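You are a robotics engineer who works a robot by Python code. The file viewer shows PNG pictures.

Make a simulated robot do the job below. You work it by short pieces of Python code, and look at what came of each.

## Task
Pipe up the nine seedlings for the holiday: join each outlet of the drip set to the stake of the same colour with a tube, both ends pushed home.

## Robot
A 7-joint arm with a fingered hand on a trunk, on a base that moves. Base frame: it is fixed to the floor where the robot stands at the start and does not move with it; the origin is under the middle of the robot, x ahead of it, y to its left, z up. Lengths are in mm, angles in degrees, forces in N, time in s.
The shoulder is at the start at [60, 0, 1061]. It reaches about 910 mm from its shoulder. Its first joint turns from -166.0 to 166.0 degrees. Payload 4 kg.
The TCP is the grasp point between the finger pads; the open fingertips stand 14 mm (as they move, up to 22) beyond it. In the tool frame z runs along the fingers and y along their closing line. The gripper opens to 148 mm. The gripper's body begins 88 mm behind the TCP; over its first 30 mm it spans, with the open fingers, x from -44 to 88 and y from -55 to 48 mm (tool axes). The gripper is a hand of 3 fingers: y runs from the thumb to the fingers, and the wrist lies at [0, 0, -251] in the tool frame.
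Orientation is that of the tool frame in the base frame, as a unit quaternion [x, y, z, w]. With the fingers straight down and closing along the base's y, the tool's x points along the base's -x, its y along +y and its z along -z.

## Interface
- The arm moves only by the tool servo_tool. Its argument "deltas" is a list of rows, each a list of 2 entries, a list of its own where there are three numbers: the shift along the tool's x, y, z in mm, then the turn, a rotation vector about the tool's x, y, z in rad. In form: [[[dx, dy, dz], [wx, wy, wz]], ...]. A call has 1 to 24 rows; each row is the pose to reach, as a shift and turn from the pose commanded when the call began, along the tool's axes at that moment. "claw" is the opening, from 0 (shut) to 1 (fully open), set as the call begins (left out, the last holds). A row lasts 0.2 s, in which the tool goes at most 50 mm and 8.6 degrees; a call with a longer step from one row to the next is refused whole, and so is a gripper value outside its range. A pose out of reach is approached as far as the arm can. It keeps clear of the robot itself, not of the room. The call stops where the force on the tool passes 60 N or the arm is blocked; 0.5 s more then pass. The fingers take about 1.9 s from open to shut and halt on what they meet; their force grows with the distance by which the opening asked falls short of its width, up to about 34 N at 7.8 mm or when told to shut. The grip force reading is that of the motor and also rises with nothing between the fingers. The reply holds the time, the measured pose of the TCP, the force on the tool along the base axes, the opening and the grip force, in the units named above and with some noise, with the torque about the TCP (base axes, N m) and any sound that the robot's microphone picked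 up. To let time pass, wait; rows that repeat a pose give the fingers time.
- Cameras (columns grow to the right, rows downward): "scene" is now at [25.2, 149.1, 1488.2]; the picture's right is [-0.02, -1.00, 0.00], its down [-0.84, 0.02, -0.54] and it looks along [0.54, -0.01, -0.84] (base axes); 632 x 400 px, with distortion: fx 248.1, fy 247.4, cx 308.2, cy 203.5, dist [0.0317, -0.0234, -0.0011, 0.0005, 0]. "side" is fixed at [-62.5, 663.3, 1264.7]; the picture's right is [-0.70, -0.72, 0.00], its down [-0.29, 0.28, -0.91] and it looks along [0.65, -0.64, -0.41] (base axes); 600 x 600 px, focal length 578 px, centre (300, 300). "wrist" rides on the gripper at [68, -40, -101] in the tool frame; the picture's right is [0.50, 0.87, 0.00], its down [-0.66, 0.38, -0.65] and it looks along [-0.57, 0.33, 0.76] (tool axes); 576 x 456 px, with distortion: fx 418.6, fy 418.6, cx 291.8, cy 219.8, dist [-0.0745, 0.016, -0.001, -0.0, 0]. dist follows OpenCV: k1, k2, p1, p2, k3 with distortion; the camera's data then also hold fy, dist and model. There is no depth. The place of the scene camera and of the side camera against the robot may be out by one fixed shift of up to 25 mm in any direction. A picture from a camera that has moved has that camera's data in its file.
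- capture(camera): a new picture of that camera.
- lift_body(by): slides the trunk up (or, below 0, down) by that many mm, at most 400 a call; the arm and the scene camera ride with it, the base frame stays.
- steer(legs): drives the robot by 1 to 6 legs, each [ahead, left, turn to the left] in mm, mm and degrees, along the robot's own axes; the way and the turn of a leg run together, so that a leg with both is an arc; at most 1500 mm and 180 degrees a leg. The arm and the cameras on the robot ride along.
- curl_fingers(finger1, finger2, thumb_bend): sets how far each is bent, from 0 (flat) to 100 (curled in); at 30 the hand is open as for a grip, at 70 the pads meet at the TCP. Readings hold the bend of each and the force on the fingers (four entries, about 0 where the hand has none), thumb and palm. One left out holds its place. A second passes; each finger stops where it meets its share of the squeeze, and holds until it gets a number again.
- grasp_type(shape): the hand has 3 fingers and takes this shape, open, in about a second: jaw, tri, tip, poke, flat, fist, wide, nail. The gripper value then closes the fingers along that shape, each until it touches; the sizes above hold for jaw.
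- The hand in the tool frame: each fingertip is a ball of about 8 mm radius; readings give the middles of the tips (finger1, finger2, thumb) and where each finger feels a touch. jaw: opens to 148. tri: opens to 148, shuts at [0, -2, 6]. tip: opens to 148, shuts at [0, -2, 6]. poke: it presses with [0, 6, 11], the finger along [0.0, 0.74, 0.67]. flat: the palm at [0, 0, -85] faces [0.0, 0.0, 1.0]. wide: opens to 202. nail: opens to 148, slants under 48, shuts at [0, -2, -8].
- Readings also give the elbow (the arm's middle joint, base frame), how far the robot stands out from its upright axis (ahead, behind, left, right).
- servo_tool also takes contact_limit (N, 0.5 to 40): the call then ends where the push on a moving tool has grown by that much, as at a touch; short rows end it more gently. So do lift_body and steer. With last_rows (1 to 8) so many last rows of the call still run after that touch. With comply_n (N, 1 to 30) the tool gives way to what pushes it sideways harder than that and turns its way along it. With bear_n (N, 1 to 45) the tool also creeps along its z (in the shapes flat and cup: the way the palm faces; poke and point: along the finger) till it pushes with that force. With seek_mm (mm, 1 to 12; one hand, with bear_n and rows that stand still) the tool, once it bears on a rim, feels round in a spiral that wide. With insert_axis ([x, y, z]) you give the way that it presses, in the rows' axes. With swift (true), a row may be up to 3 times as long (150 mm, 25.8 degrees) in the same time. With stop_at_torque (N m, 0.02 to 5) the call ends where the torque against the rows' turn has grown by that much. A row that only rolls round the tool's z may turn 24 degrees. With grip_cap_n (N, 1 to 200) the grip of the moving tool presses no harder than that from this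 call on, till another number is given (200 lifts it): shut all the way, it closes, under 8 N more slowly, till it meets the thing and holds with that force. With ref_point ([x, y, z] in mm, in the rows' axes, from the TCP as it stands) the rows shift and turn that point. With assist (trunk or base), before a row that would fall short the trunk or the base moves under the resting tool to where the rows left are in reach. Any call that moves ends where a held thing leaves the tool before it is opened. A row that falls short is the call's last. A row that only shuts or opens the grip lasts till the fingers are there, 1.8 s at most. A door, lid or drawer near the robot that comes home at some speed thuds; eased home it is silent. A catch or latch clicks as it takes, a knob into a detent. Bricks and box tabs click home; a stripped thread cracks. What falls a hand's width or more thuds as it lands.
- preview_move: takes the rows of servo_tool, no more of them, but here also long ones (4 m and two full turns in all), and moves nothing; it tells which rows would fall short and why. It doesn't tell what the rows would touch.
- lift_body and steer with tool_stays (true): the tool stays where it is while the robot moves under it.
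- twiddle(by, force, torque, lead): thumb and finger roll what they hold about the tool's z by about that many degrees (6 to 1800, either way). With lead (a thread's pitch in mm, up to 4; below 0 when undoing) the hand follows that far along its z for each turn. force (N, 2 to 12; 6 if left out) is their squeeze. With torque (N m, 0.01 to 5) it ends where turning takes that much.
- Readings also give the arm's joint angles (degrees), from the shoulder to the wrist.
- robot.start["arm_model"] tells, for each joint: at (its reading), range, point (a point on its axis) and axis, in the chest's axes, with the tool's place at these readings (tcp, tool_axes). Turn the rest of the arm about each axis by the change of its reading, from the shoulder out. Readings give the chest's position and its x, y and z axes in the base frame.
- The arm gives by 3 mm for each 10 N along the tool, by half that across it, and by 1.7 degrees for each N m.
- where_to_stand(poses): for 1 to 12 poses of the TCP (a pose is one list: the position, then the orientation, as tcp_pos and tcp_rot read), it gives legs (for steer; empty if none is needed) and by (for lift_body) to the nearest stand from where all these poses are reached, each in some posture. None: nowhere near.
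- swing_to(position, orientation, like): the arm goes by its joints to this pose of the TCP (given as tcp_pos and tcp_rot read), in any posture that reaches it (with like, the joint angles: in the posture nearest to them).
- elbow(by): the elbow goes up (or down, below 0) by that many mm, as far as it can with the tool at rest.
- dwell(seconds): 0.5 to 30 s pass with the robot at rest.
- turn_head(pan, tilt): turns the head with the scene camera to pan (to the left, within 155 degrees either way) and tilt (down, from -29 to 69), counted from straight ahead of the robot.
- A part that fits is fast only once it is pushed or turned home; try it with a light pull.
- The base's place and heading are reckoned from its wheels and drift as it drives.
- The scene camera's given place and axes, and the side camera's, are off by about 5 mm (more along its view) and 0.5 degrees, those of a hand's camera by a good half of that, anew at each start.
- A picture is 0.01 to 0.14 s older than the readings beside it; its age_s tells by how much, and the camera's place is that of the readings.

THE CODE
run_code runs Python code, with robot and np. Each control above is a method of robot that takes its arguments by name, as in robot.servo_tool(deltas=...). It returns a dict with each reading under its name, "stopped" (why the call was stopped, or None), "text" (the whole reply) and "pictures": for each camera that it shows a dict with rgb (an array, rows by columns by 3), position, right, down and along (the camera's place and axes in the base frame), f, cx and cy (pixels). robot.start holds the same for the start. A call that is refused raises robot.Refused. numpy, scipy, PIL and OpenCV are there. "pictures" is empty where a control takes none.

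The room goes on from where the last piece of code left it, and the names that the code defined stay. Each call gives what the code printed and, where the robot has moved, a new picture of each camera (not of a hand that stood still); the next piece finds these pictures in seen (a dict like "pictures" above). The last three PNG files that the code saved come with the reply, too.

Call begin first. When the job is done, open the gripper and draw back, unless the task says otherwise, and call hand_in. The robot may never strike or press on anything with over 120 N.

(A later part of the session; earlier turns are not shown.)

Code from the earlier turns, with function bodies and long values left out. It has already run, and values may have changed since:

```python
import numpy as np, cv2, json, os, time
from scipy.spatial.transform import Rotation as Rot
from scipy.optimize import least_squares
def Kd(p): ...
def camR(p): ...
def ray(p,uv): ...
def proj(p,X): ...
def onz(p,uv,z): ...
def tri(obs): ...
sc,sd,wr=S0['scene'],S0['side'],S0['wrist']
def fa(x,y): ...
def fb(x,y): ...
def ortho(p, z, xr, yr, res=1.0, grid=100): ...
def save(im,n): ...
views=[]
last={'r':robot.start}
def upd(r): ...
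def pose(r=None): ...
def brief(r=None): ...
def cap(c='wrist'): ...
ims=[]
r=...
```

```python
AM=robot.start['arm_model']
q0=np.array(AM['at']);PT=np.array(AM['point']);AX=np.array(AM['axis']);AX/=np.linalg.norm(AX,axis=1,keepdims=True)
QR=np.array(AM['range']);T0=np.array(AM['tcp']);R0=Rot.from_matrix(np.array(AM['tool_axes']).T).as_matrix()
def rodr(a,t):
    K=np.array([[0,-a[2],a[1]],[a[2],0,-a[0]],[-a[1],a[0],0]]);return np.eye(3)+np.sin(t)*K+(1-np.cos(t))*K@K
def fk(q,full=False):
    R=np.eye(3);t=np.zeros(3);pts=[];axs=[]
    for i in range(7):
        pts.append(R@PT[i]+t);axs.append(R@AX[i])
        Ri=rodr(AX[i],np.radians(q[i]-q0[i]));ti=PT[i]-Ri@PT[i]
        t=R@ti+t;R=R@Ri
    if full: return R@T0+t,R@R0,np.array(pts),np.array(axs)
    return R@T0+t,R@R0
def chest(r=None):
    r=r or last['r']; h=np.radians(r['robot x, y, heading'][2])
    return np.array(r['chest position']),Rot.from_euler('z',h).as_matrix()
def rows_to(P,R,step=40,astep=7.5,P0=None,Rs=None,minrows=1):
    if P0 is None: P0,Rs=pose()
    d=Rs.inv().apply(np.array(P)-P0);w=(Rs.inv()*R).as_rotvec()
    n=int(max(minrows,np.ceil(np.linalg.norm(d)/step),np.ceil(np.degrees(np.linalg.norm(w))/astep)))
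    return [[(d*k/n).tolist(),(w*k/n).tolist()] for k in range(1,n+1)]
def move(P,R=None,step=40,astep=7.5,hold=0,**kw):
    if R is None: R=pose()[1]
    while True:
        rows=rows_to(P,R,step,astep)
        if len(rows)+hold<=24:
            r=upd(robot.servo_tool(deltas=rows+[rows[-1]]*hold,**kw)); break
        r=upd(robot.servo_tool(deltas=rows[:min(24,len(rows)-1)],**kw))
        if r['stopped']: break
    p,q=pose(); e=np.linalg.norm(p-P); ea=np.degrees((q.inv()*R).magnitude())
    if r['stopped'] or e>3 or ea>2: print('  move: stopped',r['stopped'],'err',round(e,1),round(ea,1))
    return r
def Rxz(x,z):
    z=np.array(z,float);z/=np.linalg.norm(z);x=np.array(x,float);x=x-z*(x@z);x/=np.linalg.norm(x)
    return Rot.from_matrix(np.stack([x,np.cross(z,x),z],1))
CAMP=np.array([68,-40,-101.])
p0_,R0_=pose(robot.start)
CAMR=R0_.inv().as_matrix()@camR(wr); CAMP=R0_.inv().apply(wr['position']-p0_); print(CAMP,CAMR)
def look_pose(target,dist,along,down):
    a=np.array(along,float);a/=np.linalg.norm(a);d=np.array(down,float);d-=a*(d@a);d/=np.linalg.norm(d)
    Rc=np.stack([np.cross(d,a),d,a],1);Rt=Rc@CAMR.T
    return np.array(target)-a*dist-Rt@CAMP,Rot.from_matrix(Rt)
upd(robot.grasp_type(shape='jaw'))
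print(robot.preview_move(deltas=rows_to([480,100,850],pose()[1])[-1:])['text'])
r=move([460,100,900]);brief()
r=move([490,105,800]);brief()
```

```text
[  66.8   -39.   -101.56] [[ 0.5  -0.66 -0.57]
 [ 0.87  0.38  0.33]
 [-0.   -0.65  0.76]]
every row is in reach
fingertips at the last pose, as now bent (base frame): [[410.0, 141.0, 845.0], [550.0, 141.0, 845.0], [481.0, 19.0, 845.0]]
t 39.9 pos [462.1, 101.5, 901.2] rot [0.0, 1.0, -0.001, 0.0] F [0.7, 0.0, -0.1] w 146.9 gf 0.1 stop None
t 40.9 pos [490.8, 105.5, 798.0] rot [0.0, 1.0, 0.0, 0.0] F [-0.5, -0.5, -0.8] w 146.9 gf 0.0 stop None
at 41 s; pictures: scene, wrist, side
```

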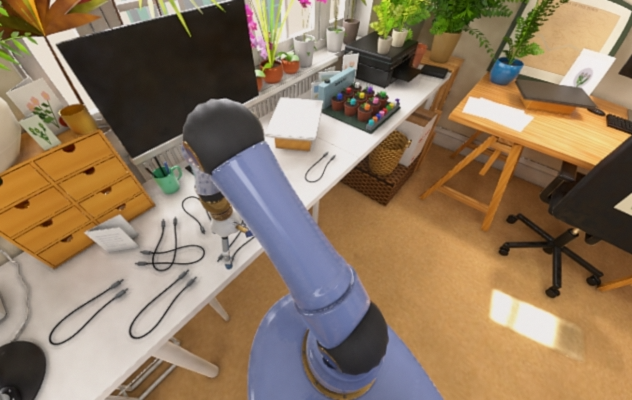

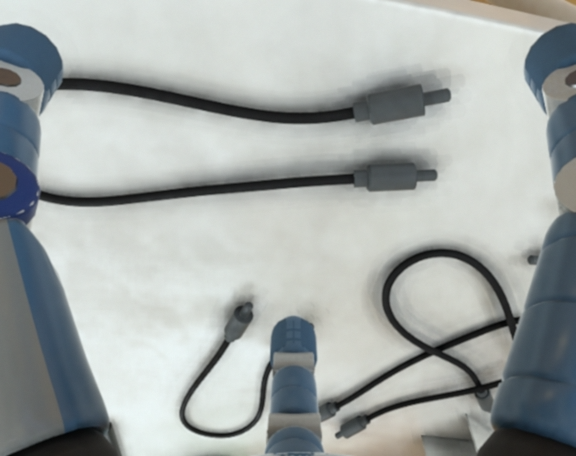

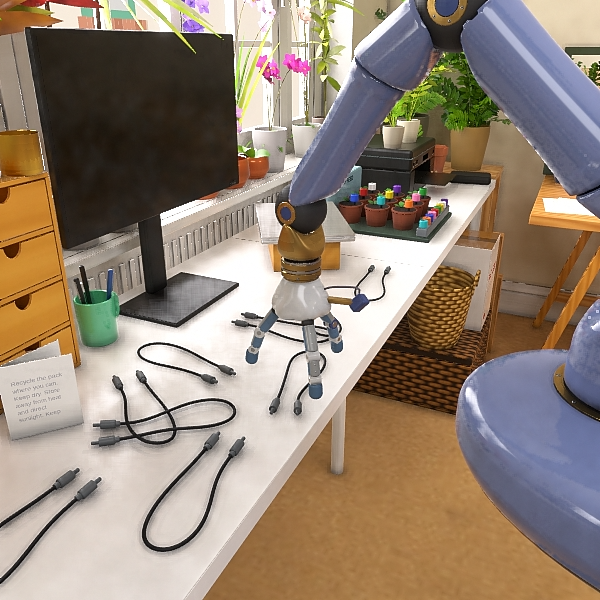

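```python
def cap(c='wrist'):
    r=robot.capture(camera=c); p=r['pictures'][c]; p['state']={k:v for k,v in last['r'].items() if k not in('pictures','text')}; return p
def zoom(p,c,half,scale=6):
    c=np.round(c).astype(int); im=cv2.copyMakeBorder(p['rgb'],300,300,300,300,cv2.BORDER_CONSTANT)
    hx,hy=(half,half) if np.isscalar(half) else half
    return cv2.resize(im[c[1]-hy+300:c[1]+hy+300,c[0]-hx+300:c[0]+hx+300],None,fx=scale,fy=scale,interpolation=cv2.INTER_CUBIC)
upd(robot.dwell(seconds=0.5));brief()
V=[cap()]
print(onz(V[0],(397,104),732),onz(V[0],(391,177),732))
tg=(onz(V[0],(397,104),732)+onz(V[0],(391,177),732))/2
move([tg[0]+5,tg[1]+5,775]); upd(robot.dwell(seconds=0.5));brief(); V.append(cap())
move([tg[0]+5,tg[1]+5,775],Rot.from_euler('z',70,degrees=True)*pose()[1]); upd(robot.dwell(seconds=0.5));brief(); V.append(cap())
print(last['r']['joint angles'])
for v in V: print(v['position'])
save(np.hstack([zoom(v,proj(v,tg),100,3) for v in V[1:]]),'a.png')
```

```text
t 41.4 pos [491.0, 105.1, 798.1] rot [0.001, 1.0, 0.0, 0.0] F [0.4, -0.2, -0.1] w 146.9 gf 0.0 stop None
[467.19 143.11 732.  ] [498.68 164.98 732.  ]
t 42.7 pos [486.2, 159.3, 776.3] rot [0.001, 1.0, 0.0, 0.0] F [0.1, 0.0, 0.8] w 146.9 gf 0.1 stop None
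t 45.4 pos [488.3, 158.3, 774.3] rot [-0.571, 0.821, -0.002, -0.001] F [0.2, 0.0, 0.1] w 146.9 gf 0.0 stop None
[-10.7, 43.7, 12.5, 105.6, -16.7, 32.6, -125.7]
[421.6  64.4 899.5]
[416.1 119.8 876.7]
[501.   80.  876.2]
at 45 s; pictures: scene, wrist, side, a.png
```

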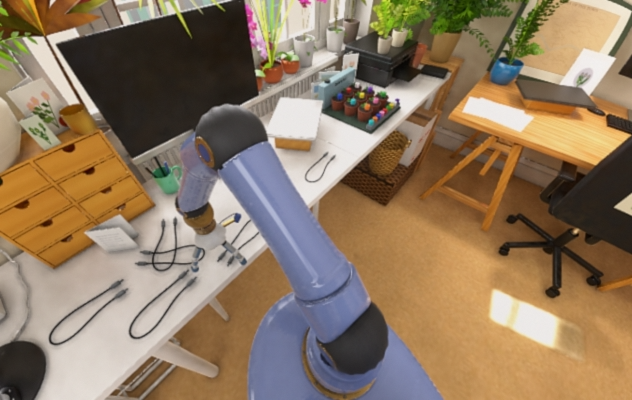

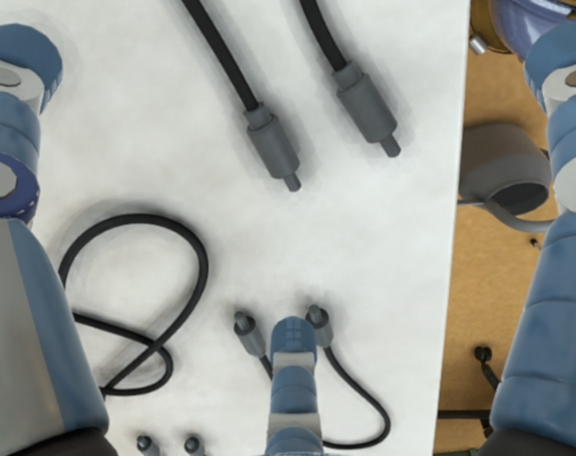

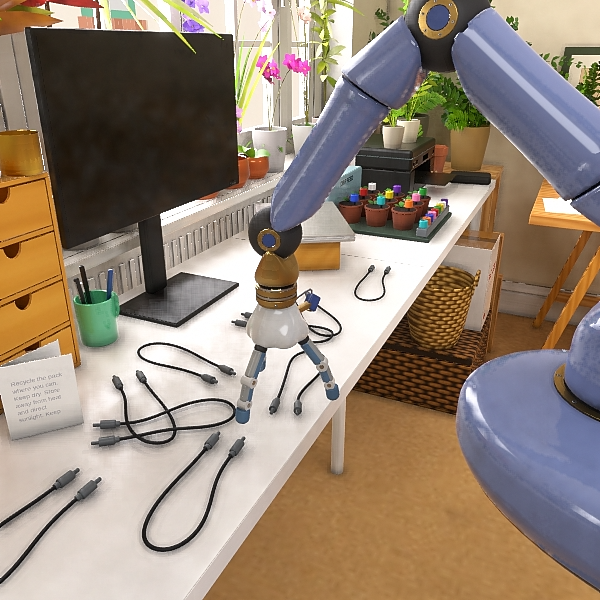

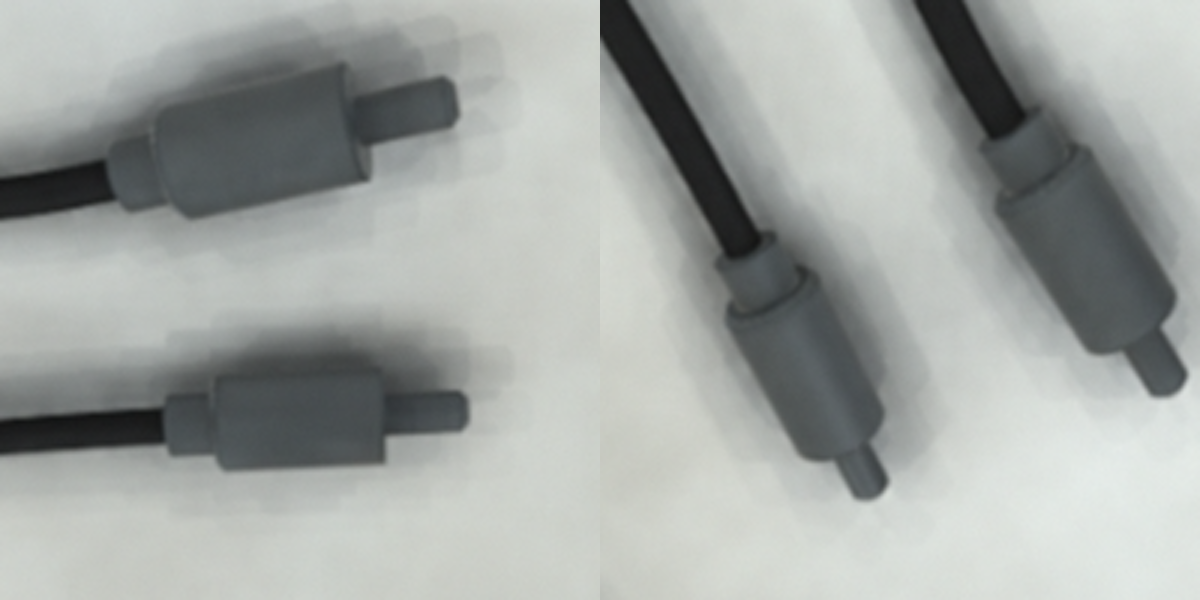

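```python
def unz(v,c,half,scale,xy): 
    c=np.round(c); return (c[0]-half+(xy[0]+0.5)/scale-0.5,c[1]-half+(xy[1]+0.5)/scale-0.5)
c1,c2=proj(V[1],tg),proj(V[2],tg)
pts={}
for n,a,b in [('tipA',(468,410),(871-600,486)),('frontA',(383,415),(845-600,435)),('backA',(219,422),(768-600,298)),('collarA',(166,425),(745-600,252)),
              ('tipB',(454,99),(1168-600,386)),('frontB',(358,122),(1133-600,325)),('backB',(172,162),(1043-600,183)),('collarB',(116,177),(1011-600,133))]:
    X,e=tri([(V[1],unz(V[1],c1,100,3,a)),(V[2],unz(V[2],c2,100,3,b))]);pts[n]=X;print(n,X,e)
for s in 'AB':
    print([round(np.linalg.norm(pts[a+s]-pts[b+s]),1) for a,b in [('tip','front'),('front','back'),('back','collar')]])
dist=(pts['frontA']-V[1]['position'])@V[1]['along'];print(dist,[w/3*dist/418.6 for w in (95,41,62,33)])
print(tri([(V[0],(437,175)),(V[1],unz(V[1],c1,100,3,(468,410))),(V[2],unz(V[2],c2,100,3,(271,486)))]))
```

```text
tipA [482.7  178.66 738.71] [array([-0.1, -0.2]), array([-0.1,  0.2])]
frontA [487.64 168.94 741.4 ] [array([0.3, 0.6]), array([ 0.4, -0.6])]
backA [499.7  151.76 740.29] [array([0.5, 0.8]), array([ 0.5, -0.9])]
collarA [503.06 145.92 741.01] [array([0.6, 0.9]), array([ 0.6, -1. ])]
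tipB [449.47 154.3  742.52] [array([0.3, 0.5]), array([ 0.3, -0.4])]
frontB [456.54 146.63 743.06] [array([0.2, 0.4]), array([ 0.2, -0.3])]
backB [471.22 131.71 741.48] [array([0.8, 1.2]), array([ 0.8, -1.2])]
collarB [476.04 127.01 741.01] [array([0.7, 1. ]), array([ 0.7, -1.1])]
[np.float64(11.2), np.float64(21.0), np.float64(6.8)]
[np.float64(10.4), np.float64(21.0), np.float64(6.8)]
158.96373110511064 [np.float64(12.025445496882872), np.float64(5.189929109181029), np.float64(7.8481854821761905), np.float64(4.177260014706682)]
(array([482.88, 178.4 , 739.3 ]), [array([ 0.5, -1.1]), array([-0.8,  0.7]), array([-0.4,  0.5])])
at 45 s; pictures: none, as the robot has not moved
```

```python
e=onz(V[2],[(470,10),(459,190),(437,440)],734);print(e)
dd=e[0]-e[2];print(np.degrees(np.arctan2(dd[0],-dd[1])))
TH=np.radians(20.2);U=np.array([np.cos(TH),np.sin(TH),0]);Vv=np.array([-np.sin(TH),np.cos(TH),0]);Z=np.array([0,0,1.])
def W(u,v,z): return u*U+v*Vv+z*Z
def D(p): p=np.array(p,float);return np.stack([p@U,p@Vv,p[...,2]],-1)
print(D(e))
s=seen['scene']
print('trestle table',D(onz(s,[(447,119),(520,146),(475,90)],735)))
print('floor',D(onz(s,[(420,197),(484,231),(503,251),(380,206),(341,183)],0)))
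move([450,130,900]);move([380,0,1000],Rot.from_quat([0,1,0,0]));brief()
def drive_to(u,v,hd=20.2,**kw):
    x,y,h=last['r']['robot x, y, heading'];t=W(u,v,0)[:2]-[x,y];a=np.radians(h)
    legs=[]
    l=[t[0]*np.cos(a)+t[1]*np.sin(a),-t[0]*np.sin(a)+t[1]*np.cos(a),0]
    if np.hypot(l[0],l[1])>3: legs.append([float(l[0]),float(l[1]),0])
    if abs(hd-h)>0.7: legs.append([0,0,float(hd-h)])
    if not legs: return last['r']
    r=upd(robot.steer(legs=legs,**kw));x,y,h=r['robot x, y, heading'];print('base',D([x,y,0])[:2],h,r['stopped']);return r
r=drive_to(0,-350)
print(r['text'])
```

```text
[[439.02 103.55 734.  ]
 [412.76 171.71 734.  ]
 [314.35 426.15 734.  ]]
21.13004480966658
[[447.77 -54.41 734.  ]
 [446.66  18.62 734.  ]
 [442.16 291.39 734.  ]]
trestle table [[  270.19 -1372.16   735.  ]
 [  -95.28 -1357.44   735.  ]
 [  257.66 -1823.32   735.  ]]
floor [[  219.37 -1506.54     0.  ]
 [ -266.11 -1485.96     0.  ]
 [ -411.27 -1396.58     0.  ]
 [  417.81 -1219.05     0.  ]
 [  797.18 -1232.75     0.  ]]
t 49.0 pos [378.6, -1.0, 999.1] rot [0.004, 1.0, -0.002, 0.0] F [1.6, -0.5, -0.1] w 146.9 gf 0.2 stop None
base [  -1.86 -333.47] 20.2 None
time_s: 52.3
tcp_pos: [470.0, -184.8, 998.0]
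tcp_rot: [-0.173, 0.985, -0.004, 0.0]
contact_force: [0.1, -1.0, 0.7]
moment: [0.0, 0.01, 0.02]
gripper_width: 146.9
gripper_force: 0.2
shape: jaw
bend: [30.0, 30.0, 30.0]
finger forces: [0.0, 0.0, 0.1, 0.0, 0.0, 0.0]
fingertips: [[70.5, 40.3, 5.9], [-71.4, 40.7, 5.2], [0.6, -81.5, 5.9]]
joint angles: [6.9, -1.2, 7.0, 125.0, -0.3, 56.2, -89.6]
elbow: [198.6, -284.2, 1397.6]
trunk travel left (down, up): [-496.0, 94.0]
robot x, y, heading: [113.4, -313.6, 20.2]
stands out: [461.0, 327.0, 302.0, 299.0]
chest position: [113.9, -313.7, 1061.6]
chest axes: [[0.9393, 0.343, -0.0001], [-0.343, 0.9393, 0.0], [0.0, 0.0, 1.0]]
head pan, tilt: [-30.0, 49.9]
at 52 s; pictures: scene, wrist, side
```

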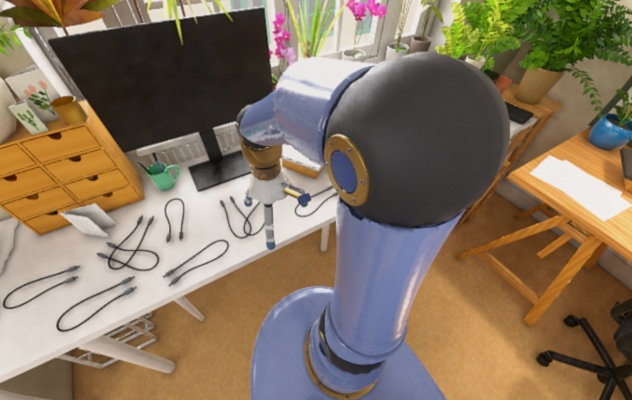

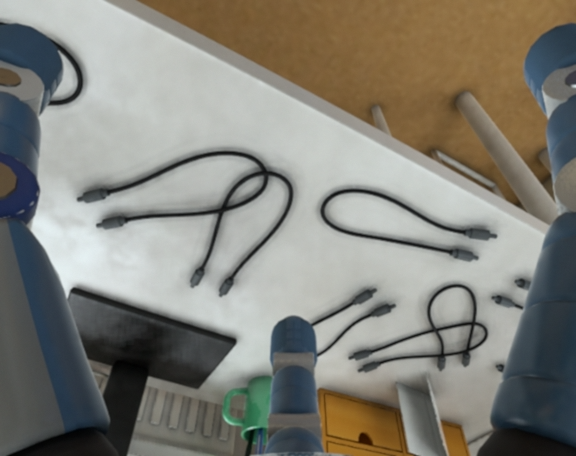

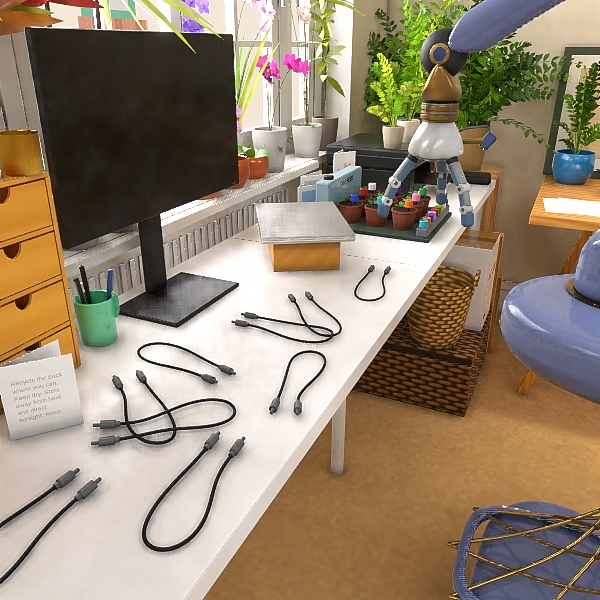

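```python
r=drive_to(0,-930)
upd(robot.turn_head(pan=-20,tilt=52))
P,R=look_pose(W(640,-1160,800),400,U*0.3-Z,U)
print(D(P),R.as_matrix())
print(robot.preview_move(deltas=rows_to(P,R)[-1:])['text'])
```

```text
base [  -2.84 -901.15] 19.8 None
[  554.19 -1159.75  1058.84] [[-0.92  0.13 -0.38]
 [ 0.2   0.97 -0.14]
 [ 0.35 -0.21 -0.91]]
would fall short: row 1 (row 1: joint 6 at its end (1 is at the shoulder); short by 29.0 mm and 3.0 degrees; no clear posture reaches the last pose from here; it does with the base 100.0 mm ahead and 0.0 to the left; it does with the tool turned by [17.0, -25.0, -3.0] degrees about the base axes; with assist the robot looks for a place from which the rows are in reach)
fingertips at the last pose, as now bent (base frame): [[857.0, -845.0, 1070.0], [987.0, -872.0, 1020.0], [906.0, -978.0, 1070.0]]
at 57 s; pictures: scene, wrist, side
```

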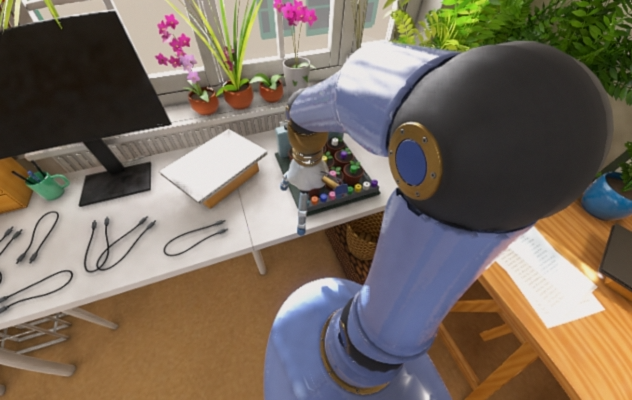

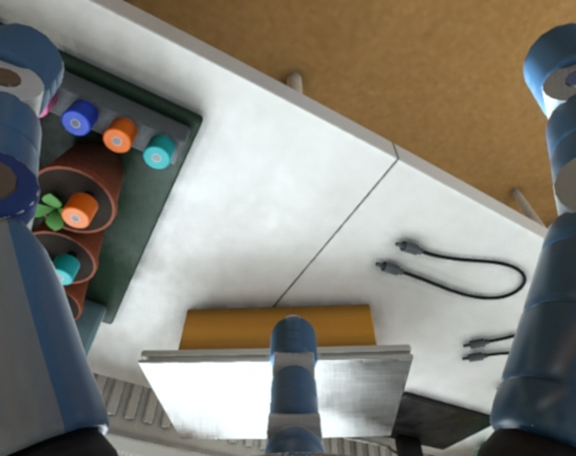

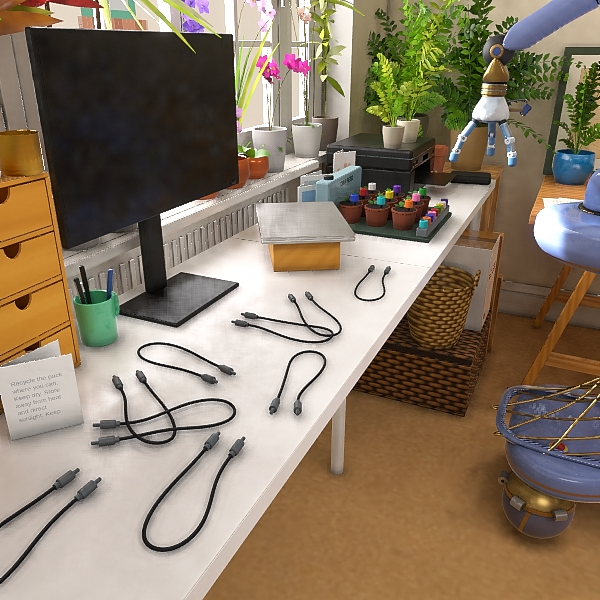

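```python
def Rdown(camdir_deg,tilt=0):
    # tool pointing down; camera looks horizontally toward desk-angle camdir (0=+U, 90=+V)
    a=np.radians(camdir_deg);d=U*np.cos(a)+Vv*np.sin(a);l=np.cross(Z,d)
    R=Rxz(-d*np.cos(np.radians(30))+l*np.sin(np.radians(30)),-Z)
    return Rot.from_rotvec(l*np.radians(tilt))*R
R=Rdown(0);print(D(R.apply(CAMR[:,2])),D(Rdown(0,10).apply(CAMR[:,2])))
SV=[]
def shot(L=None,wait=0.5):
    upd(robot.dwell(seconds=wait));p=cap()
    if L is not None: L.append(p)
    return p
move(W(520,-1160,1000),Rdown(0,8));shot(SV);brief()
move(W(620,-1160,930),Rdown(0,8));shot(SV);brief()
move(W(540,-1160,900),Rdown(0,8));shot(SV);brief()
print(last['r']['joint angles'])
save(np.hstack([v['rgb'] for v in SV[:2]]),'a.png')
```

```text
[ 0.65  0.   -0.76] [ 0.51  0.   -0.86]
  move: stopped None err 4.6 0.2
t 59.8 pos [887.5, -912.4, 998.6] rot [0.084, 0.994, -0.028, -0.063] F [-0.3, -0.1, -0.1] w 146.9 gf 0.1 stop None
t 62.2 pos [981.9, -873.0, 929.9] rot [0.087, 0.994, -0.031, -0.062] F [-0.1, -0.9, 0.1] w 146.9 gf 0.1 stop None
  move: stopped None err 3.4 0.1
t 63.9 pos [905.9, -899.6, 901.9] rot [0.085, 0.994, -0.032, -0.064] F [-0.5, -0.1, 0.1] w 146.9 gf 0.0 stop None
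[23.0, 47.3, -5.1, 69.7, -0.1, 70.5, -87.0]
at 64 s; pictures: scene, wrist, side, a.png
```

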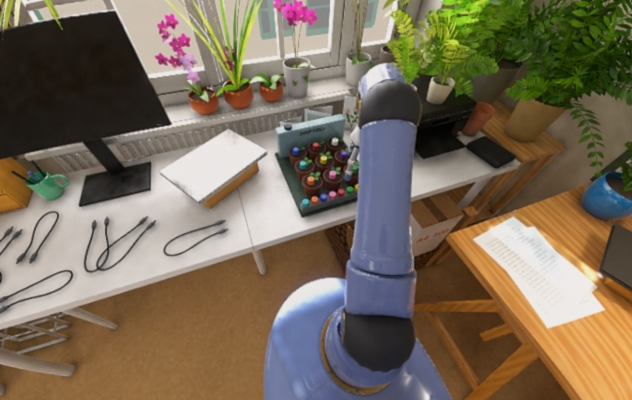

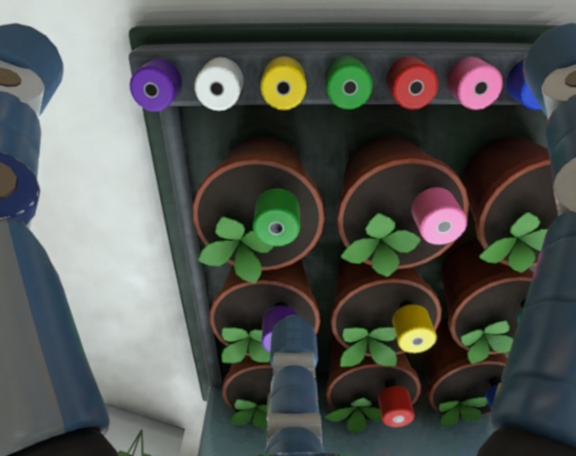

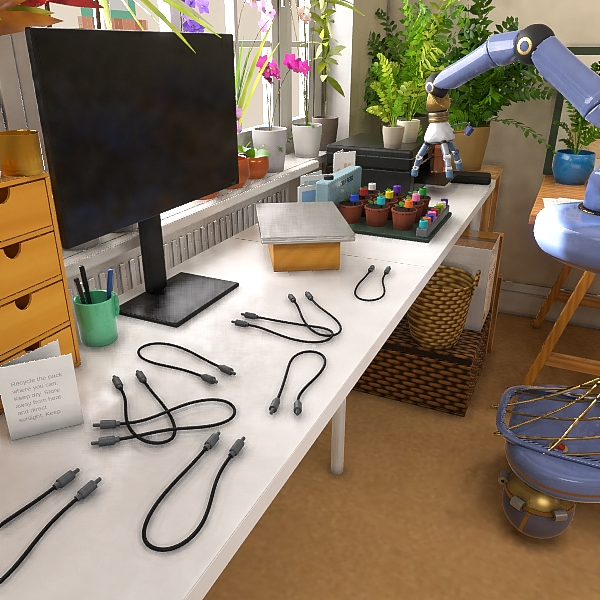

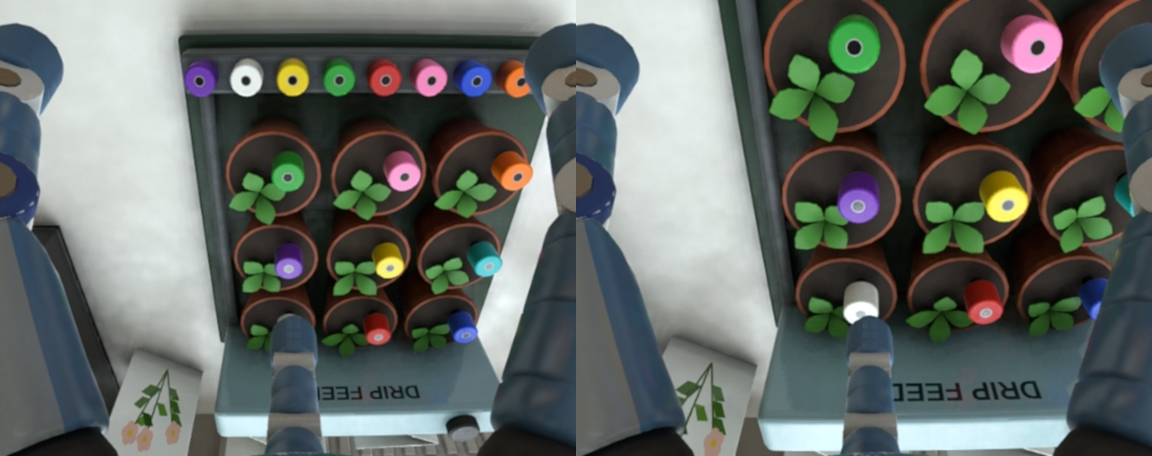

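```python
move(W(540,-1050,900),Rdown(0,8));shot(SV);brief()
move(W(640,-1050,920),Rdown(0,8));shot(SV);brief()
move(W(520,-1090,1020),Rdown(0,8));shot(SV);brief()
save(np.hstack([v['rgb'] for v in SV[3:5]]),'a.png')
save(zoom(SV[2],(330,150),(150,110),4),'b.png')
```

```text
move: stopped None err 5.1 0.3
t 65.5 pos [872.6, -801.7, 897.7] rot [0.086, 0.994, -0.027, -0.063] F [0.1, -0.2, 0.4] w 146.9 gf 0.0 stop None
  move: stopped None err 4.7 0.3
t 67.1 pos [960.3, -761.7, 922.3] rot [0.082, 0.994, -0.03, -0.064] F [1.0, 0.2, 0.2] w 146.9 gf 0.1 stop None
  move: stopped None err 3.1 0.4
t 68.9 pos [866.4, -845.6, 1021.1] rot [0.087, 0.994, -0.028, -0.065] F [0.2, -0.4, 0.7] w 146.9 gf 0.0 stop None
at 69 s; pictures: scene, wrist, side, a.png, b.png
```

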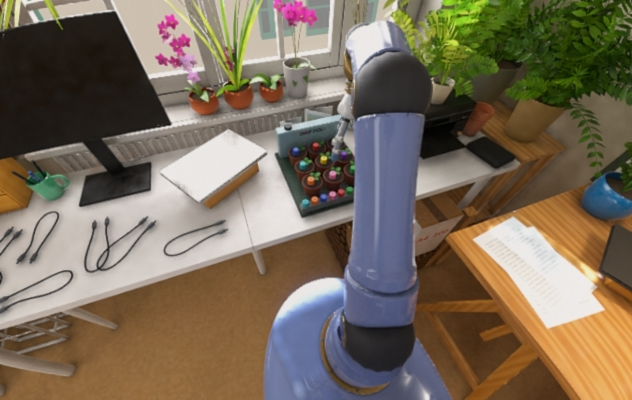

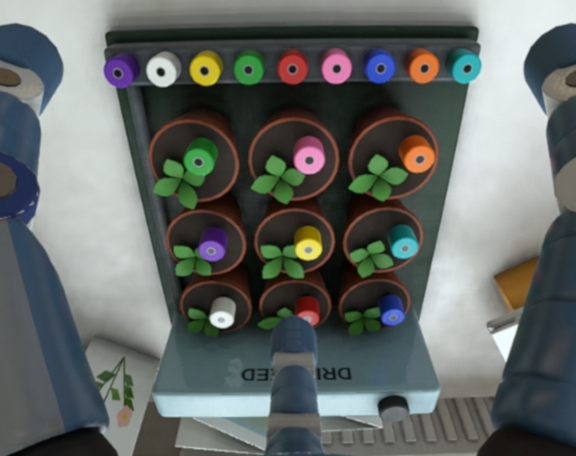

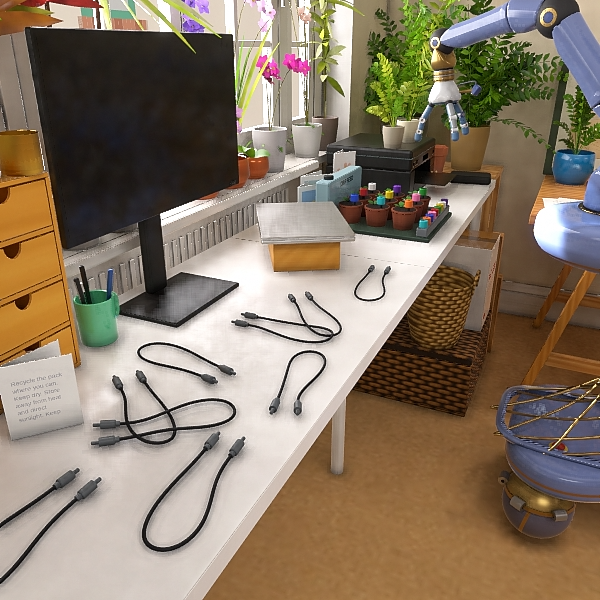

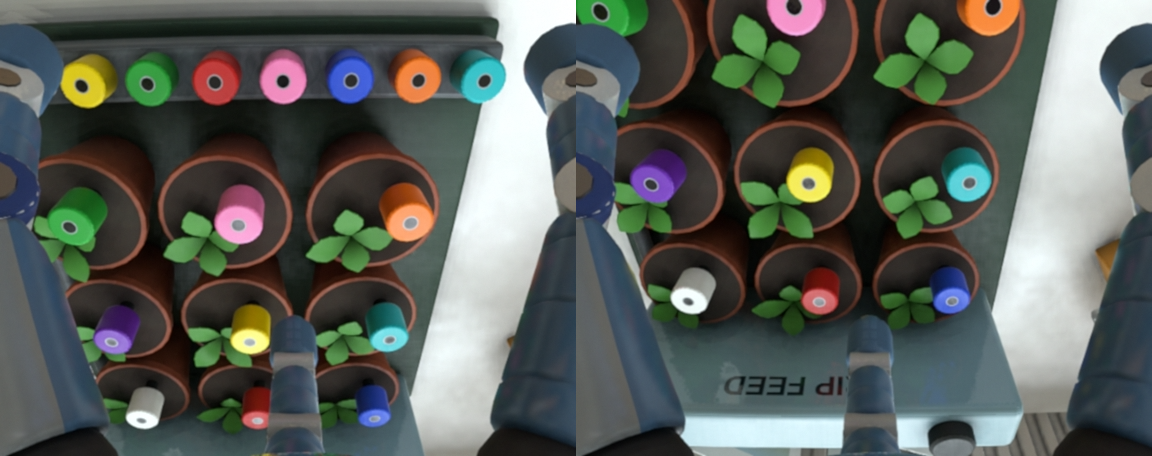

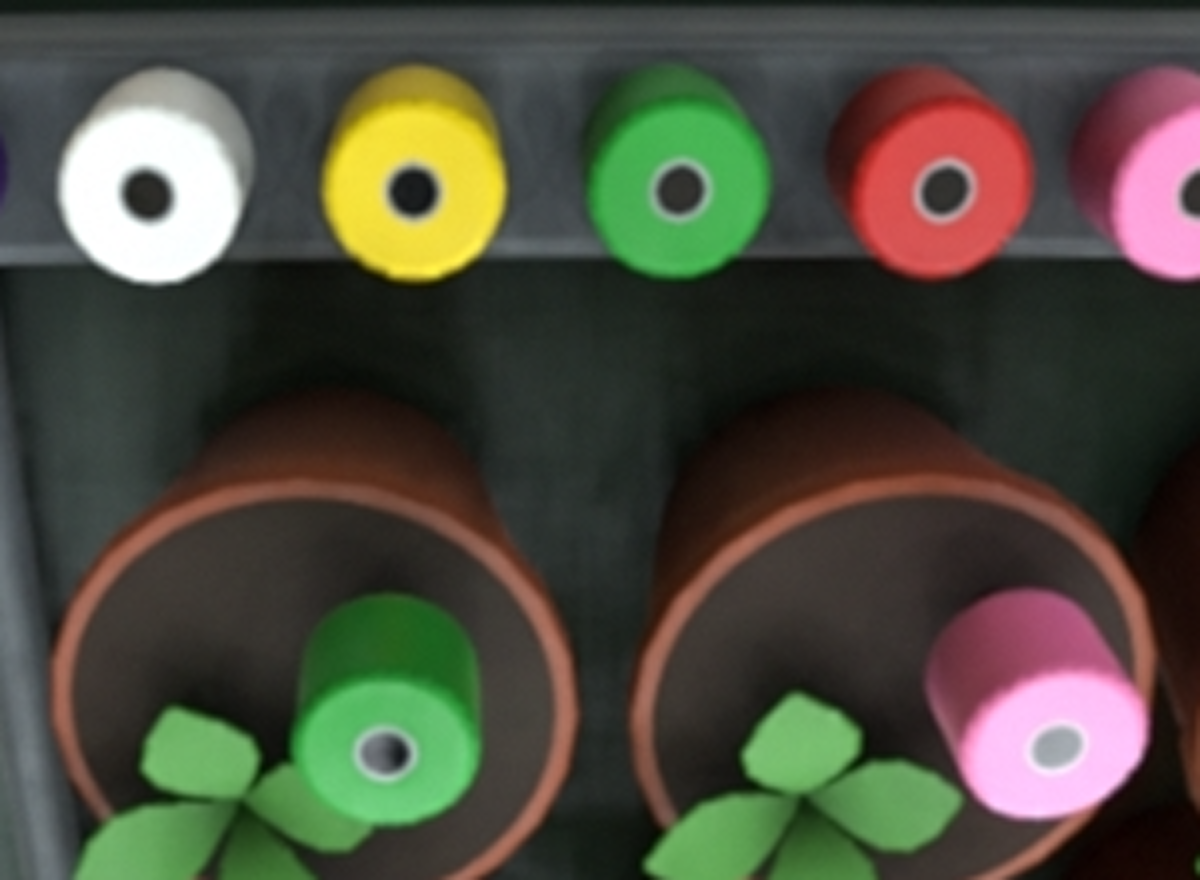

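```python
from scipy.ndimage import map_coordinates
from scipy.optimize import minimize
names_o=['purple','white','yellow','green','red','pink','blue','orange','cyan']
uv5={'o_'+n:p for n,p in zip(names_o,[(118,74),(161,72),(204,70),(248,69),(292,68),(337,68),(382,68),(425,68),(468,68)])}
uv5.update({'s_green':(199,162),'s_pink':(311,161),'s_orange':(421,159),'s_purple':(211,250),'s_yellow':(308,248),'s_cyan':(404,248),'s_white':(221,319),'s_red':(307,318),'s_blue':(394,317)})
print(D(tri([(SV[5],uv5['o_red']),(SV[2],(416,87)),(SV[3],(215,83))])[0]),D(tri([(SV[5],uv5['s_pink']),(SV[2],(444,226)),(SV[3],(238,226))])[0]))
zo=tri([(SV[5],uv5['o_red']),(SV[2],(416,87)),(SV[3],(215,83))])[0][2];zs=tri([(SV[5],uv5['s_pink']),(SV[2],(444,226)),(SV[3],(238,226))])[0][2]
SK={k:onz(SV[5],p,zo if k[0]=='o' else zs) for k,p in uv5.items()}
def samp(p,uv):
    im=p.setdefault('f32',p['rgb'].astype('f4'))
    uv=np.asarray(uv,'f4').reshape(1,-1,2)
    out=[cv2.remap(im,uv[:,i:i+30000,0],uv[:,i:i+30000,1],cv2.INTER_LINEAR)[0] for i in range(0,uv.shape[1],30000)]
    return np.concatenate(out)
def patch(p,X,half=14,res=0.2):
    g=np.arange(-half,half+1e-6,res);A,B=np.meshgrid(-g,-g,indexing='ij')
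    P=X+A[...,None]*U+B[...,None]*Vv
    return samp(p,proj(p,P.reshape(-1,3))).reshape(len(g),len(g),3)
def find_hole(p,X,rng=4,res=0.15):
    uv=proj(p,X)
    if not(8<uv[0]<568 and 8<uv[1]<448): return None,0
    half=rng+6;im=patch(p,X,half,res)
    gx=cv2.Sobel(im,cv2.CV_32F,1,0);gy=cv2.Sobel(im,cv2.CV_32F,0,1)
    n=int(5.5/res);yy,xx=np.mgrid[-n:n+1,-n:n+1]*res;rr=np.hypot(xx,yy)+1e-9
    sc_=0
    for r0 in (2.3,2.7,3.1,3.5,3.9,4.3):
        w=np.exp(-(rr-r0)**2/(2*0.25**2));w/=w.sum()
        a=cv2.filter2D(gx,-1,(w*xx/rr).astype('f4'))+cv2.filter2D(gy,-1,(w*yy/rr).astype('f4'))
        sc_=sc_+(a**2).sum(-1)
    m=int(6/res);s=np.sqrt(sc_[m:-m,m:-m]);i,j=np.unravel_index(s.argmax(),s.shape)
    Xn=X+(half-(i+m)*res)*U+(half-(j+m)*res)*Vv
    return Xn,s.max()
OB={}
for k,X in SK.items():
    OB[k]=[]
    for i,v in enumerate(SV):
        Xn,s=find_hole(v,X)
        if Xn is not None and s>30: OB[k].append((i,proj(v,Xn),s))
    if len(OB[k])>1:
        Xt,e=tri([(SV[i],uv) for i,uv,s in OB[k]]);print(k,D(Xt),[(i,int(s),tuple(map(float,ee))) for (i,uv,s),ee in zip(OB[k],e)])
save(np.hstack([patch(SV[2],SK[k],16,0.1) for k in ['o_green','s_green','s_pink','o_white']]).astype('u1'),'a.png')
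```

```text
[  534.29 -1092.57   790.31] [  593.96 -1079.4    834.7 ]
o_purple [  535.64 -1234.41   789.58] [(0, 220, (0.5, 0.2)), (2, 307, (-1.3, -1.4)), (5, 187, (0.4, 0.8))]
o_white [  534.99 -1198.43   792.58] [(0, 376, (0.8, 0.8)), (2, 467, (-1.2, -0.5)), (3, 90, (-0.5, -2.5)), (5, 341, (0.2, 1.3))]
o_yellow [  535.26 -1163.71   789.03] [(0, 299, (0.6, 0.2)), (2, 386, (-1.4, -1.2)), (3, 336, (-0.6, -0.3)), (5, 257, (0.8, 0.8))]
o_green [  534.97 -1128.21   788.98] [(0, 191, (0.6, 0.2)), (2, 277, (-1.3, -1.2)), (3, 270, (-0.8, -0.3)), (5, 159, (0.8, 0.8))]
o_red [  534.56 -1092.84   789.55] [(0, 216, (0.8, 0.1)), (2, 312, (-1.4, -1.0)), (3, 282, (-1.2, -0.1)), (5, 193, (1.0, 0.7))]
o_pink [  534.14 -1057.63   789.91] [(0, 296, (0.9, 0.1)), (2, 379, (-1.3, -1.0)), (3, 376, (-1.5, -0.1)), (5, 269, (1.0, 0.7))]
o_blue [  535.72 -1021.58   785.58] [(0, 228, (-0.6, 1.0)), (2, 65, (1.5, -5.0)), (3, 294, (-1.4, 1.2)), (5, 199, (0.8, 1.7))]
o_orange [ 534.32 -986.16  786.34] [(0, 211, (0.1, -0.2)), (3, 310, (-1.8, -0.4)), (5, 220, (1.1, 0.5))]
o_cyan [ 527.83 -960.21  808.09] [(0, 51, (-0.3, 2.6)), (3, 319, (-1.2, -2.0)), (5, 222, (0.9, -1.3))]
s_green [  593.2  -1166.65   836.54] [(0, 179, (1.1, -0.1)), (1, 340, (0.4, 0.8)), (2, 234, (-0.9, -1.4)), (3, 241, (-3.1, -0.4)), (4, 322, (1.6, 0.8)), (5, 175, (0.4, 0.7))]
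s_pink [  592.66 -1080.6    835.91] [(0, 271, (1.1, -0.0)), (1, 401, (0.2, 1.0)), (2, 177, (-0.7, -1.2)), (3, 179, (-2.8, -0.5)), (4, 287, (1.0, 0.1)), (5, 247, (0.5, 0.6))]
s_orange [ 593.53 -993.26  832.83] [(0, 219, (0.4, -0.0)), (3, 169, (-2.0, -1.0)), (5, 194, (1.0, 0.6))]
s_purple [  680.73 -1167.26   833.93] [(0, 75, (-0.3, -0.7)), (1, 154, (-1.7, 0.5)), (2, 73, (2.6, 2.0)), (3, 125, (-2.3, -1.6)), (4, 267, (2.0, 0.3)), (5, 90, (-0.1, 0.0))]
s_yellow [  678.75 -1080.01   836.11] [(0, 132, (1.1, -0.2)), (1, 206, (0.0, 0.7)), (2, 193, (-0.6, -1.1)), (3, 121, (-2.3, -0.1)), (4, 260, (0.7, 0.1)), (5, 119, (0.6, 0.5))]
s_cyan [ 678.99 -993.45  834.34] [(0, 67, (0.6, -0.3)), (3, 161, (-2.0, -0.7)), (4, 232, (0.2, 0.4)), (5, 98, (0.7, 0.4))]
s_white [  770.22 -1167.79   832.77] [(1, 101, (1.7, -1.5)), (3, 195, (-2.2, -1.0)), (4, 294, (1.5, 1.2)), (5, 103, (-0.5, 1.1))]
s_red [  765.12 -1079.29   835.86] [(0, 73, (1.1, -0.4)), (1, 115, (-0.1, 0.4)), (2, 120, (-0.5, -0.8)), (3, 97, (-1.9, -0.2)), (4, 109, (0.9, -0.3)), (5, 70, (0.2, 0.9))]
s_blue [ 765.59 -992.99  833.67] [(0, 76, (0.3, -1.0)), (1, 58, (1.5, 4.2)), (3, 80, (-1.8, -1.6)), (4, 136, (-0.1, -1.1)), (5, 69, (0.4, -0.2))]
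at 69 s; pictures: a.png
```

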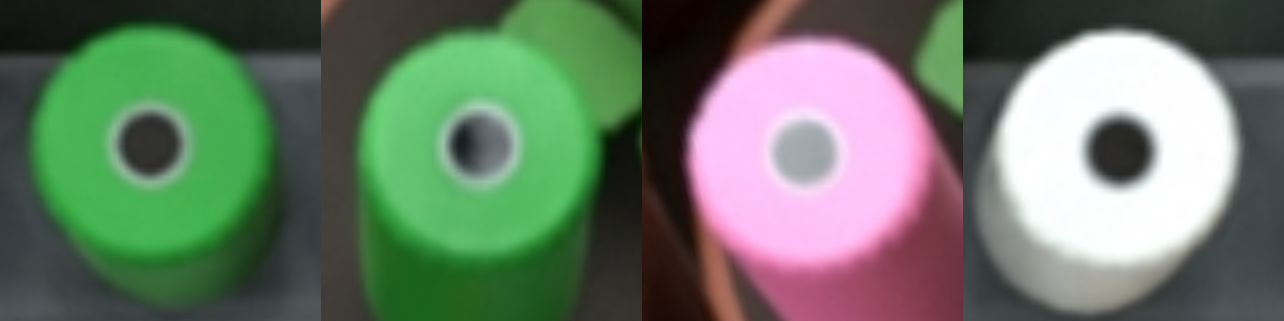

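```python
for i,k in enumerate(names_o): SK['o_'+k]=W(535.0-0.12*i,-1235.0+35.5*i,789)
for k,(a,b) in dict(green=(0,0),pink=(0,1),orange=(0,2),purple=(1,0),yellow=(1,1),cyan=(1,2),white=(2,0),red=(2,1),blue=(2,2)).items(): SK['s_'+k]=W(593+86.3*a,-1166.8+86.7*b,835.5)
for pos,cd,tl in [((580,-1080,920),60,0),((580,-1080,900),90,-15),((600,-1060,900),-60,0),((600,-1060,900),-90,10),((540,-1080,890),-30,-25),((560,-1100,890),0,-20),((560,-1100,950),30,15)]:
    move(W(*pos),Rdown(cd,tl));shot(SV,0.8);print(last['r']['joint angles'])
for v in V+SV:
    p,R=pose(v['state']);c,Rc=chest(v['state']);f,Rf=fk(v['state']['joint angles'])
    print(R.inv().apply(v['position']-p),np.degrees(Rot.from_matrix(R.inv().as_matrix()@camR(v)@CAMR.T).as_rotvec()),'fk',c+Rc@f-p,v['state']['chest position'],v['state']['robot x, y, heading'])
```

```text
[23.9, 41.3, 8.8, 77.1, -6.7, 61.8, -134.7]
[36.6, 49.4, 21.8, 70.4, -2.6, 67.8, -170.4]
  move: stopped None err 3.4 0.2
[6.0, 45.6, -16.3, 74.3, 13.1, 61.9, -24.6]
[10.4, 49.1, -17.7, 69.1, 24.1, 69.5, -2.8]
[6.0, 26.7, -13.4, 115.6, 2.7, 13.6, -49.9]
[36.0, 32.3, 14.0, 103.5, 2.8, 27.1, -87.8]
  move: stopped None err 3.4 0.4
[20.8, 46.3, 9.3, 64.3, -17.7, 81.2, -99.6]
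[  69.32  -40.84 -101.4 ] [ 0.08 -0.06 -0.22] fk [-0.72 -0.93  1.35] [0.3, -0.9, 1061.7] [3.0, -1.3, 0.1]
[  70.02  -39.64 -100.4 ] [ 0.1  -0.04 -0.16] fk [-0.58  0.47  0.33] [0.3, -0.9, 1061.7] [3.0, -1.3, 0.1]
[  69.39  -39.37 -101.54] [ 0.03 -0.1  -0.15] fk [-1.16 -0.23  1.48] [0.3, -0.9, 1061.7] [3.0, -1.3, 0.1]
[  68.53  -41.41 -101.46] [ 0.16 -0.22 -0.07] fk [-0.47  1.02  1.45] [308.8, -845.8, 1062.3] [308.4, -846.4, 19.8]
[  67.34  -41.16 -101.56] [ 0.08 -0.03 -0.21] fk [0.6  1.61 1.02] [308.8, -845.8, 1062.3] [308.4, -846.4, 19.8]
[  67.75  -40.73 -101.26] [-0.08  0.01 -0.03] fk [-1.33  0.22  0.64] [308.7, -845.8, 1062.3] [308.4, -846.4, 19.8]
[  68.73  -38.57 -101.88] [ 0.09  0.06 -0.08] fk [-1.    2.15  2.16] [308.7, -845.7, 1062.3] [308.4, -846.4, 19.8]
[  67.71  -41.69 -102.72] [ 0.06 -0.02  0.05] fk [0.34 0.64 1.9 ] [308.8, -845.7, 1062.3] [308.4, -846.4, 19.8]
[  68.61  -40.75 -100.65] [ 0.18 -0.18  0.06] fk [0.7  0.28 0.56] [309.0, -846.3, 1062.2] [308.4, -846.4, 19.8]
[  69.22  -40.11 -100.93] [ 0.05 -0.09  0.01] fk [0.55 2.05 0.47] [309.0, -846.3, 1062.2] [308.4, -846.4, 19.8]
[  70.    -39.68 -100.96] [-0.   -0.07 -0.11] fk [-0.34  1.45  1.79] [309.1, -846.3, 1062.2] [308.4, -846.4, 19.8]
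[  66.72  -41.   -100.46] [ 0.09 -0.04 -0.14] fk [-0.66 -0.68  0.15] [309.0, -846.2, 1062.2] [308.4, -846.4, 19.8]
[  67.21  -39.89 -101.7 ] [ 0.19 -0.32  0.  ] fk [0.19 0.47 1.02] [309.1, -846.3, 1062.2] [308.4, -846.4, 19.8]
[  66.9   -40.77 -100.63] [ 0.18 -0.04 -0.03] fk [ 1.02  0.53 -1.  ] [308.7, -846.5, 1060.6] [308.4, -846.4, 19.8]
[  69.61  -40.34 -100.25] [ 0.1  -0.05 -0.06] fk [-0.65  2.05 -1.45] [308.7, -846.5, 1060.6] [308.4, -846.4, 19.8]
[  70.27  -41.87 -103.11] [ 0.11  0.02 -0.01] fk [-0.44 -0.66  1.12] [308.8, -846.5, 1060.6] [308.4, -846.4, 19.8]
at 90 s; pictures: scene, wrist, side
```

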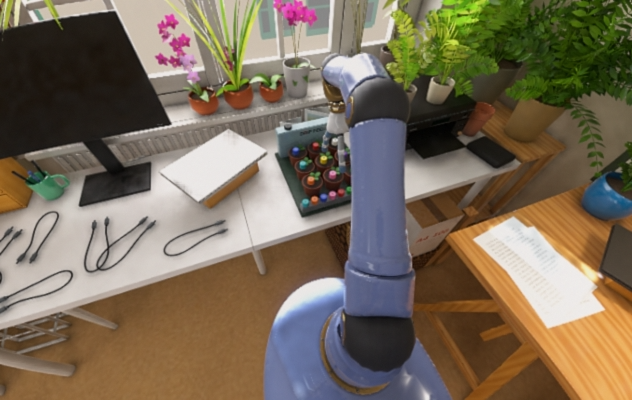

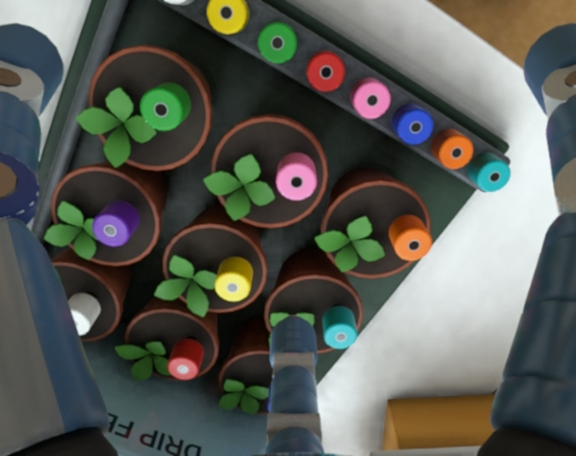

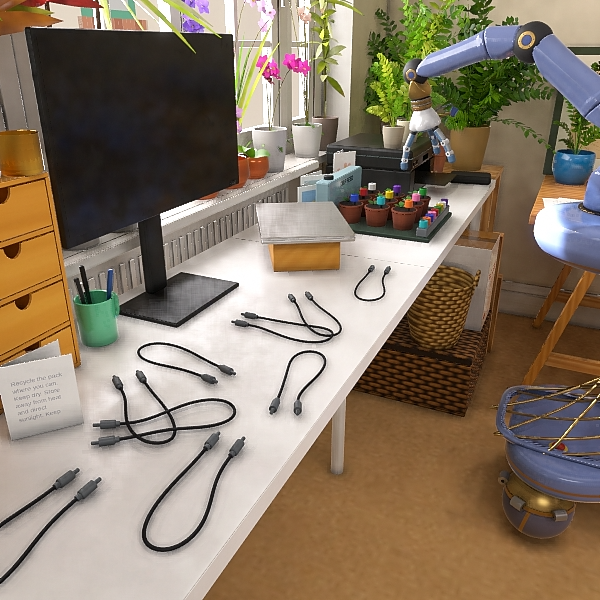

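```python
KEYS=list(SK.keys())
def detect_all(v,SKx,rng=5,thr=50):
    out={}
    for k in KEYS:
        Xn,s=find_hole(v,SKx[k],rng)
        if Xn is not None and s>thr: out[k]=proj(v,Xn)
    return out
DET=[detect_all(v,SK) for v in SV]
def corr(v,x):
    R=camR(v);q=dict(v);q['position']=v['position']+R@x[:3];R2=R@Rot.from_rotvec(np.radians(x[3:6])).as_matrix()
    q['right'],q['down'],q['along']=R2.T;return q
def fkcam(v):
    c,Rc=chest(v['state']);f,Rf=fk(v['state']['joint angles']);q=dict(v);q['position']=c+Rc@(f+Rf@[68,-40,-101]);q['right'],q['down'],q['along']=(Rc@Rf@CAMR).T;return q
def tcpcam(v):
    p,R=pose(v['state']);q=dict(v);q['position']=p+R.apply([68,-40,-101]);q['right'],q['down'],q['along']=(R.as_matrix()@CAMR).T;return q
def ba(VS):
    def res(x):
        out=[]
        for v,d in zip(VS,DET):
            q=corr(v,x);idx=[KEYS.index(k) for k in d]
            out.append((proj(q,x[6:].reshape(-1,3)[idx])-np.array(list(d.values()))).ravel())
        return np.concatenate(out)
    x0=np.r_[np.zeros(6),np.concatenate([SK[k] for k in KEYS])]
    s=least_squares(res,x0,loss='cauchy',f_scale=0.7)
    e=np.linalg.norm(s.fun.reshape(-1,2),axis=1);print(s.x[:6],'median',np.median(e),'n',len(e),(e>2).sum())
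    return s
s1=ba(SV);s2=ba([fkcam(v) for v in SV]);s3=ba([tcpcam(v) for v in SV])
for k,X in zip(KEYS,s1.x[6:].reshape(-1,3)): print(k,D(X))
```

```text
[-1.72 -1.42 -0.68 -0.1   0.33  0.12] median 1.0586548210591218 n 155 46
[-1.37  1.68 -3.65  0.37  0.33  0.36] median 1.0085253297925407 n 155 46
[ 1.62 -0.37 -1.52 -0.02 -0.21 -0.28] median 0.7666732174835931 n 155 34
o_purple [  533.55 -1232.95   792.69]
o_white [  533.28 -1198.13   792.95]
o_yellow [  533.04 -1163.17   793.18]
o_green [  532.84 -1128.26   792.94]
o_red [  532.48 -1093.27   792.55]
o_pink [  532.2  -1058.42   792.81]
o_blue [  531.83 -1023.52   792.81]
o_orange [ 531.62 -988.28  792.53]
o_cyan [ 531.16 -952.16  791.45]
s_green [  591.65 -1167.     836.85]
s_pink [  591.16 -1080.92   836.18]
s_orange [ 590.73 -993.83  834.69]
s_purple [  677.64 -1166.52   836.44]
s_yellow [  677.05 -1080.3    836.39]
s_cyan [ 676.9  -994.05  835.76]
s_white [  764.39 -1166.19   836.03]
s_red [  763.16 -1079.6    836.4 ]
s_blue [ 763.71 -993.31  835.71]
at 90 s; pictures: none, as the robot has not moved
```

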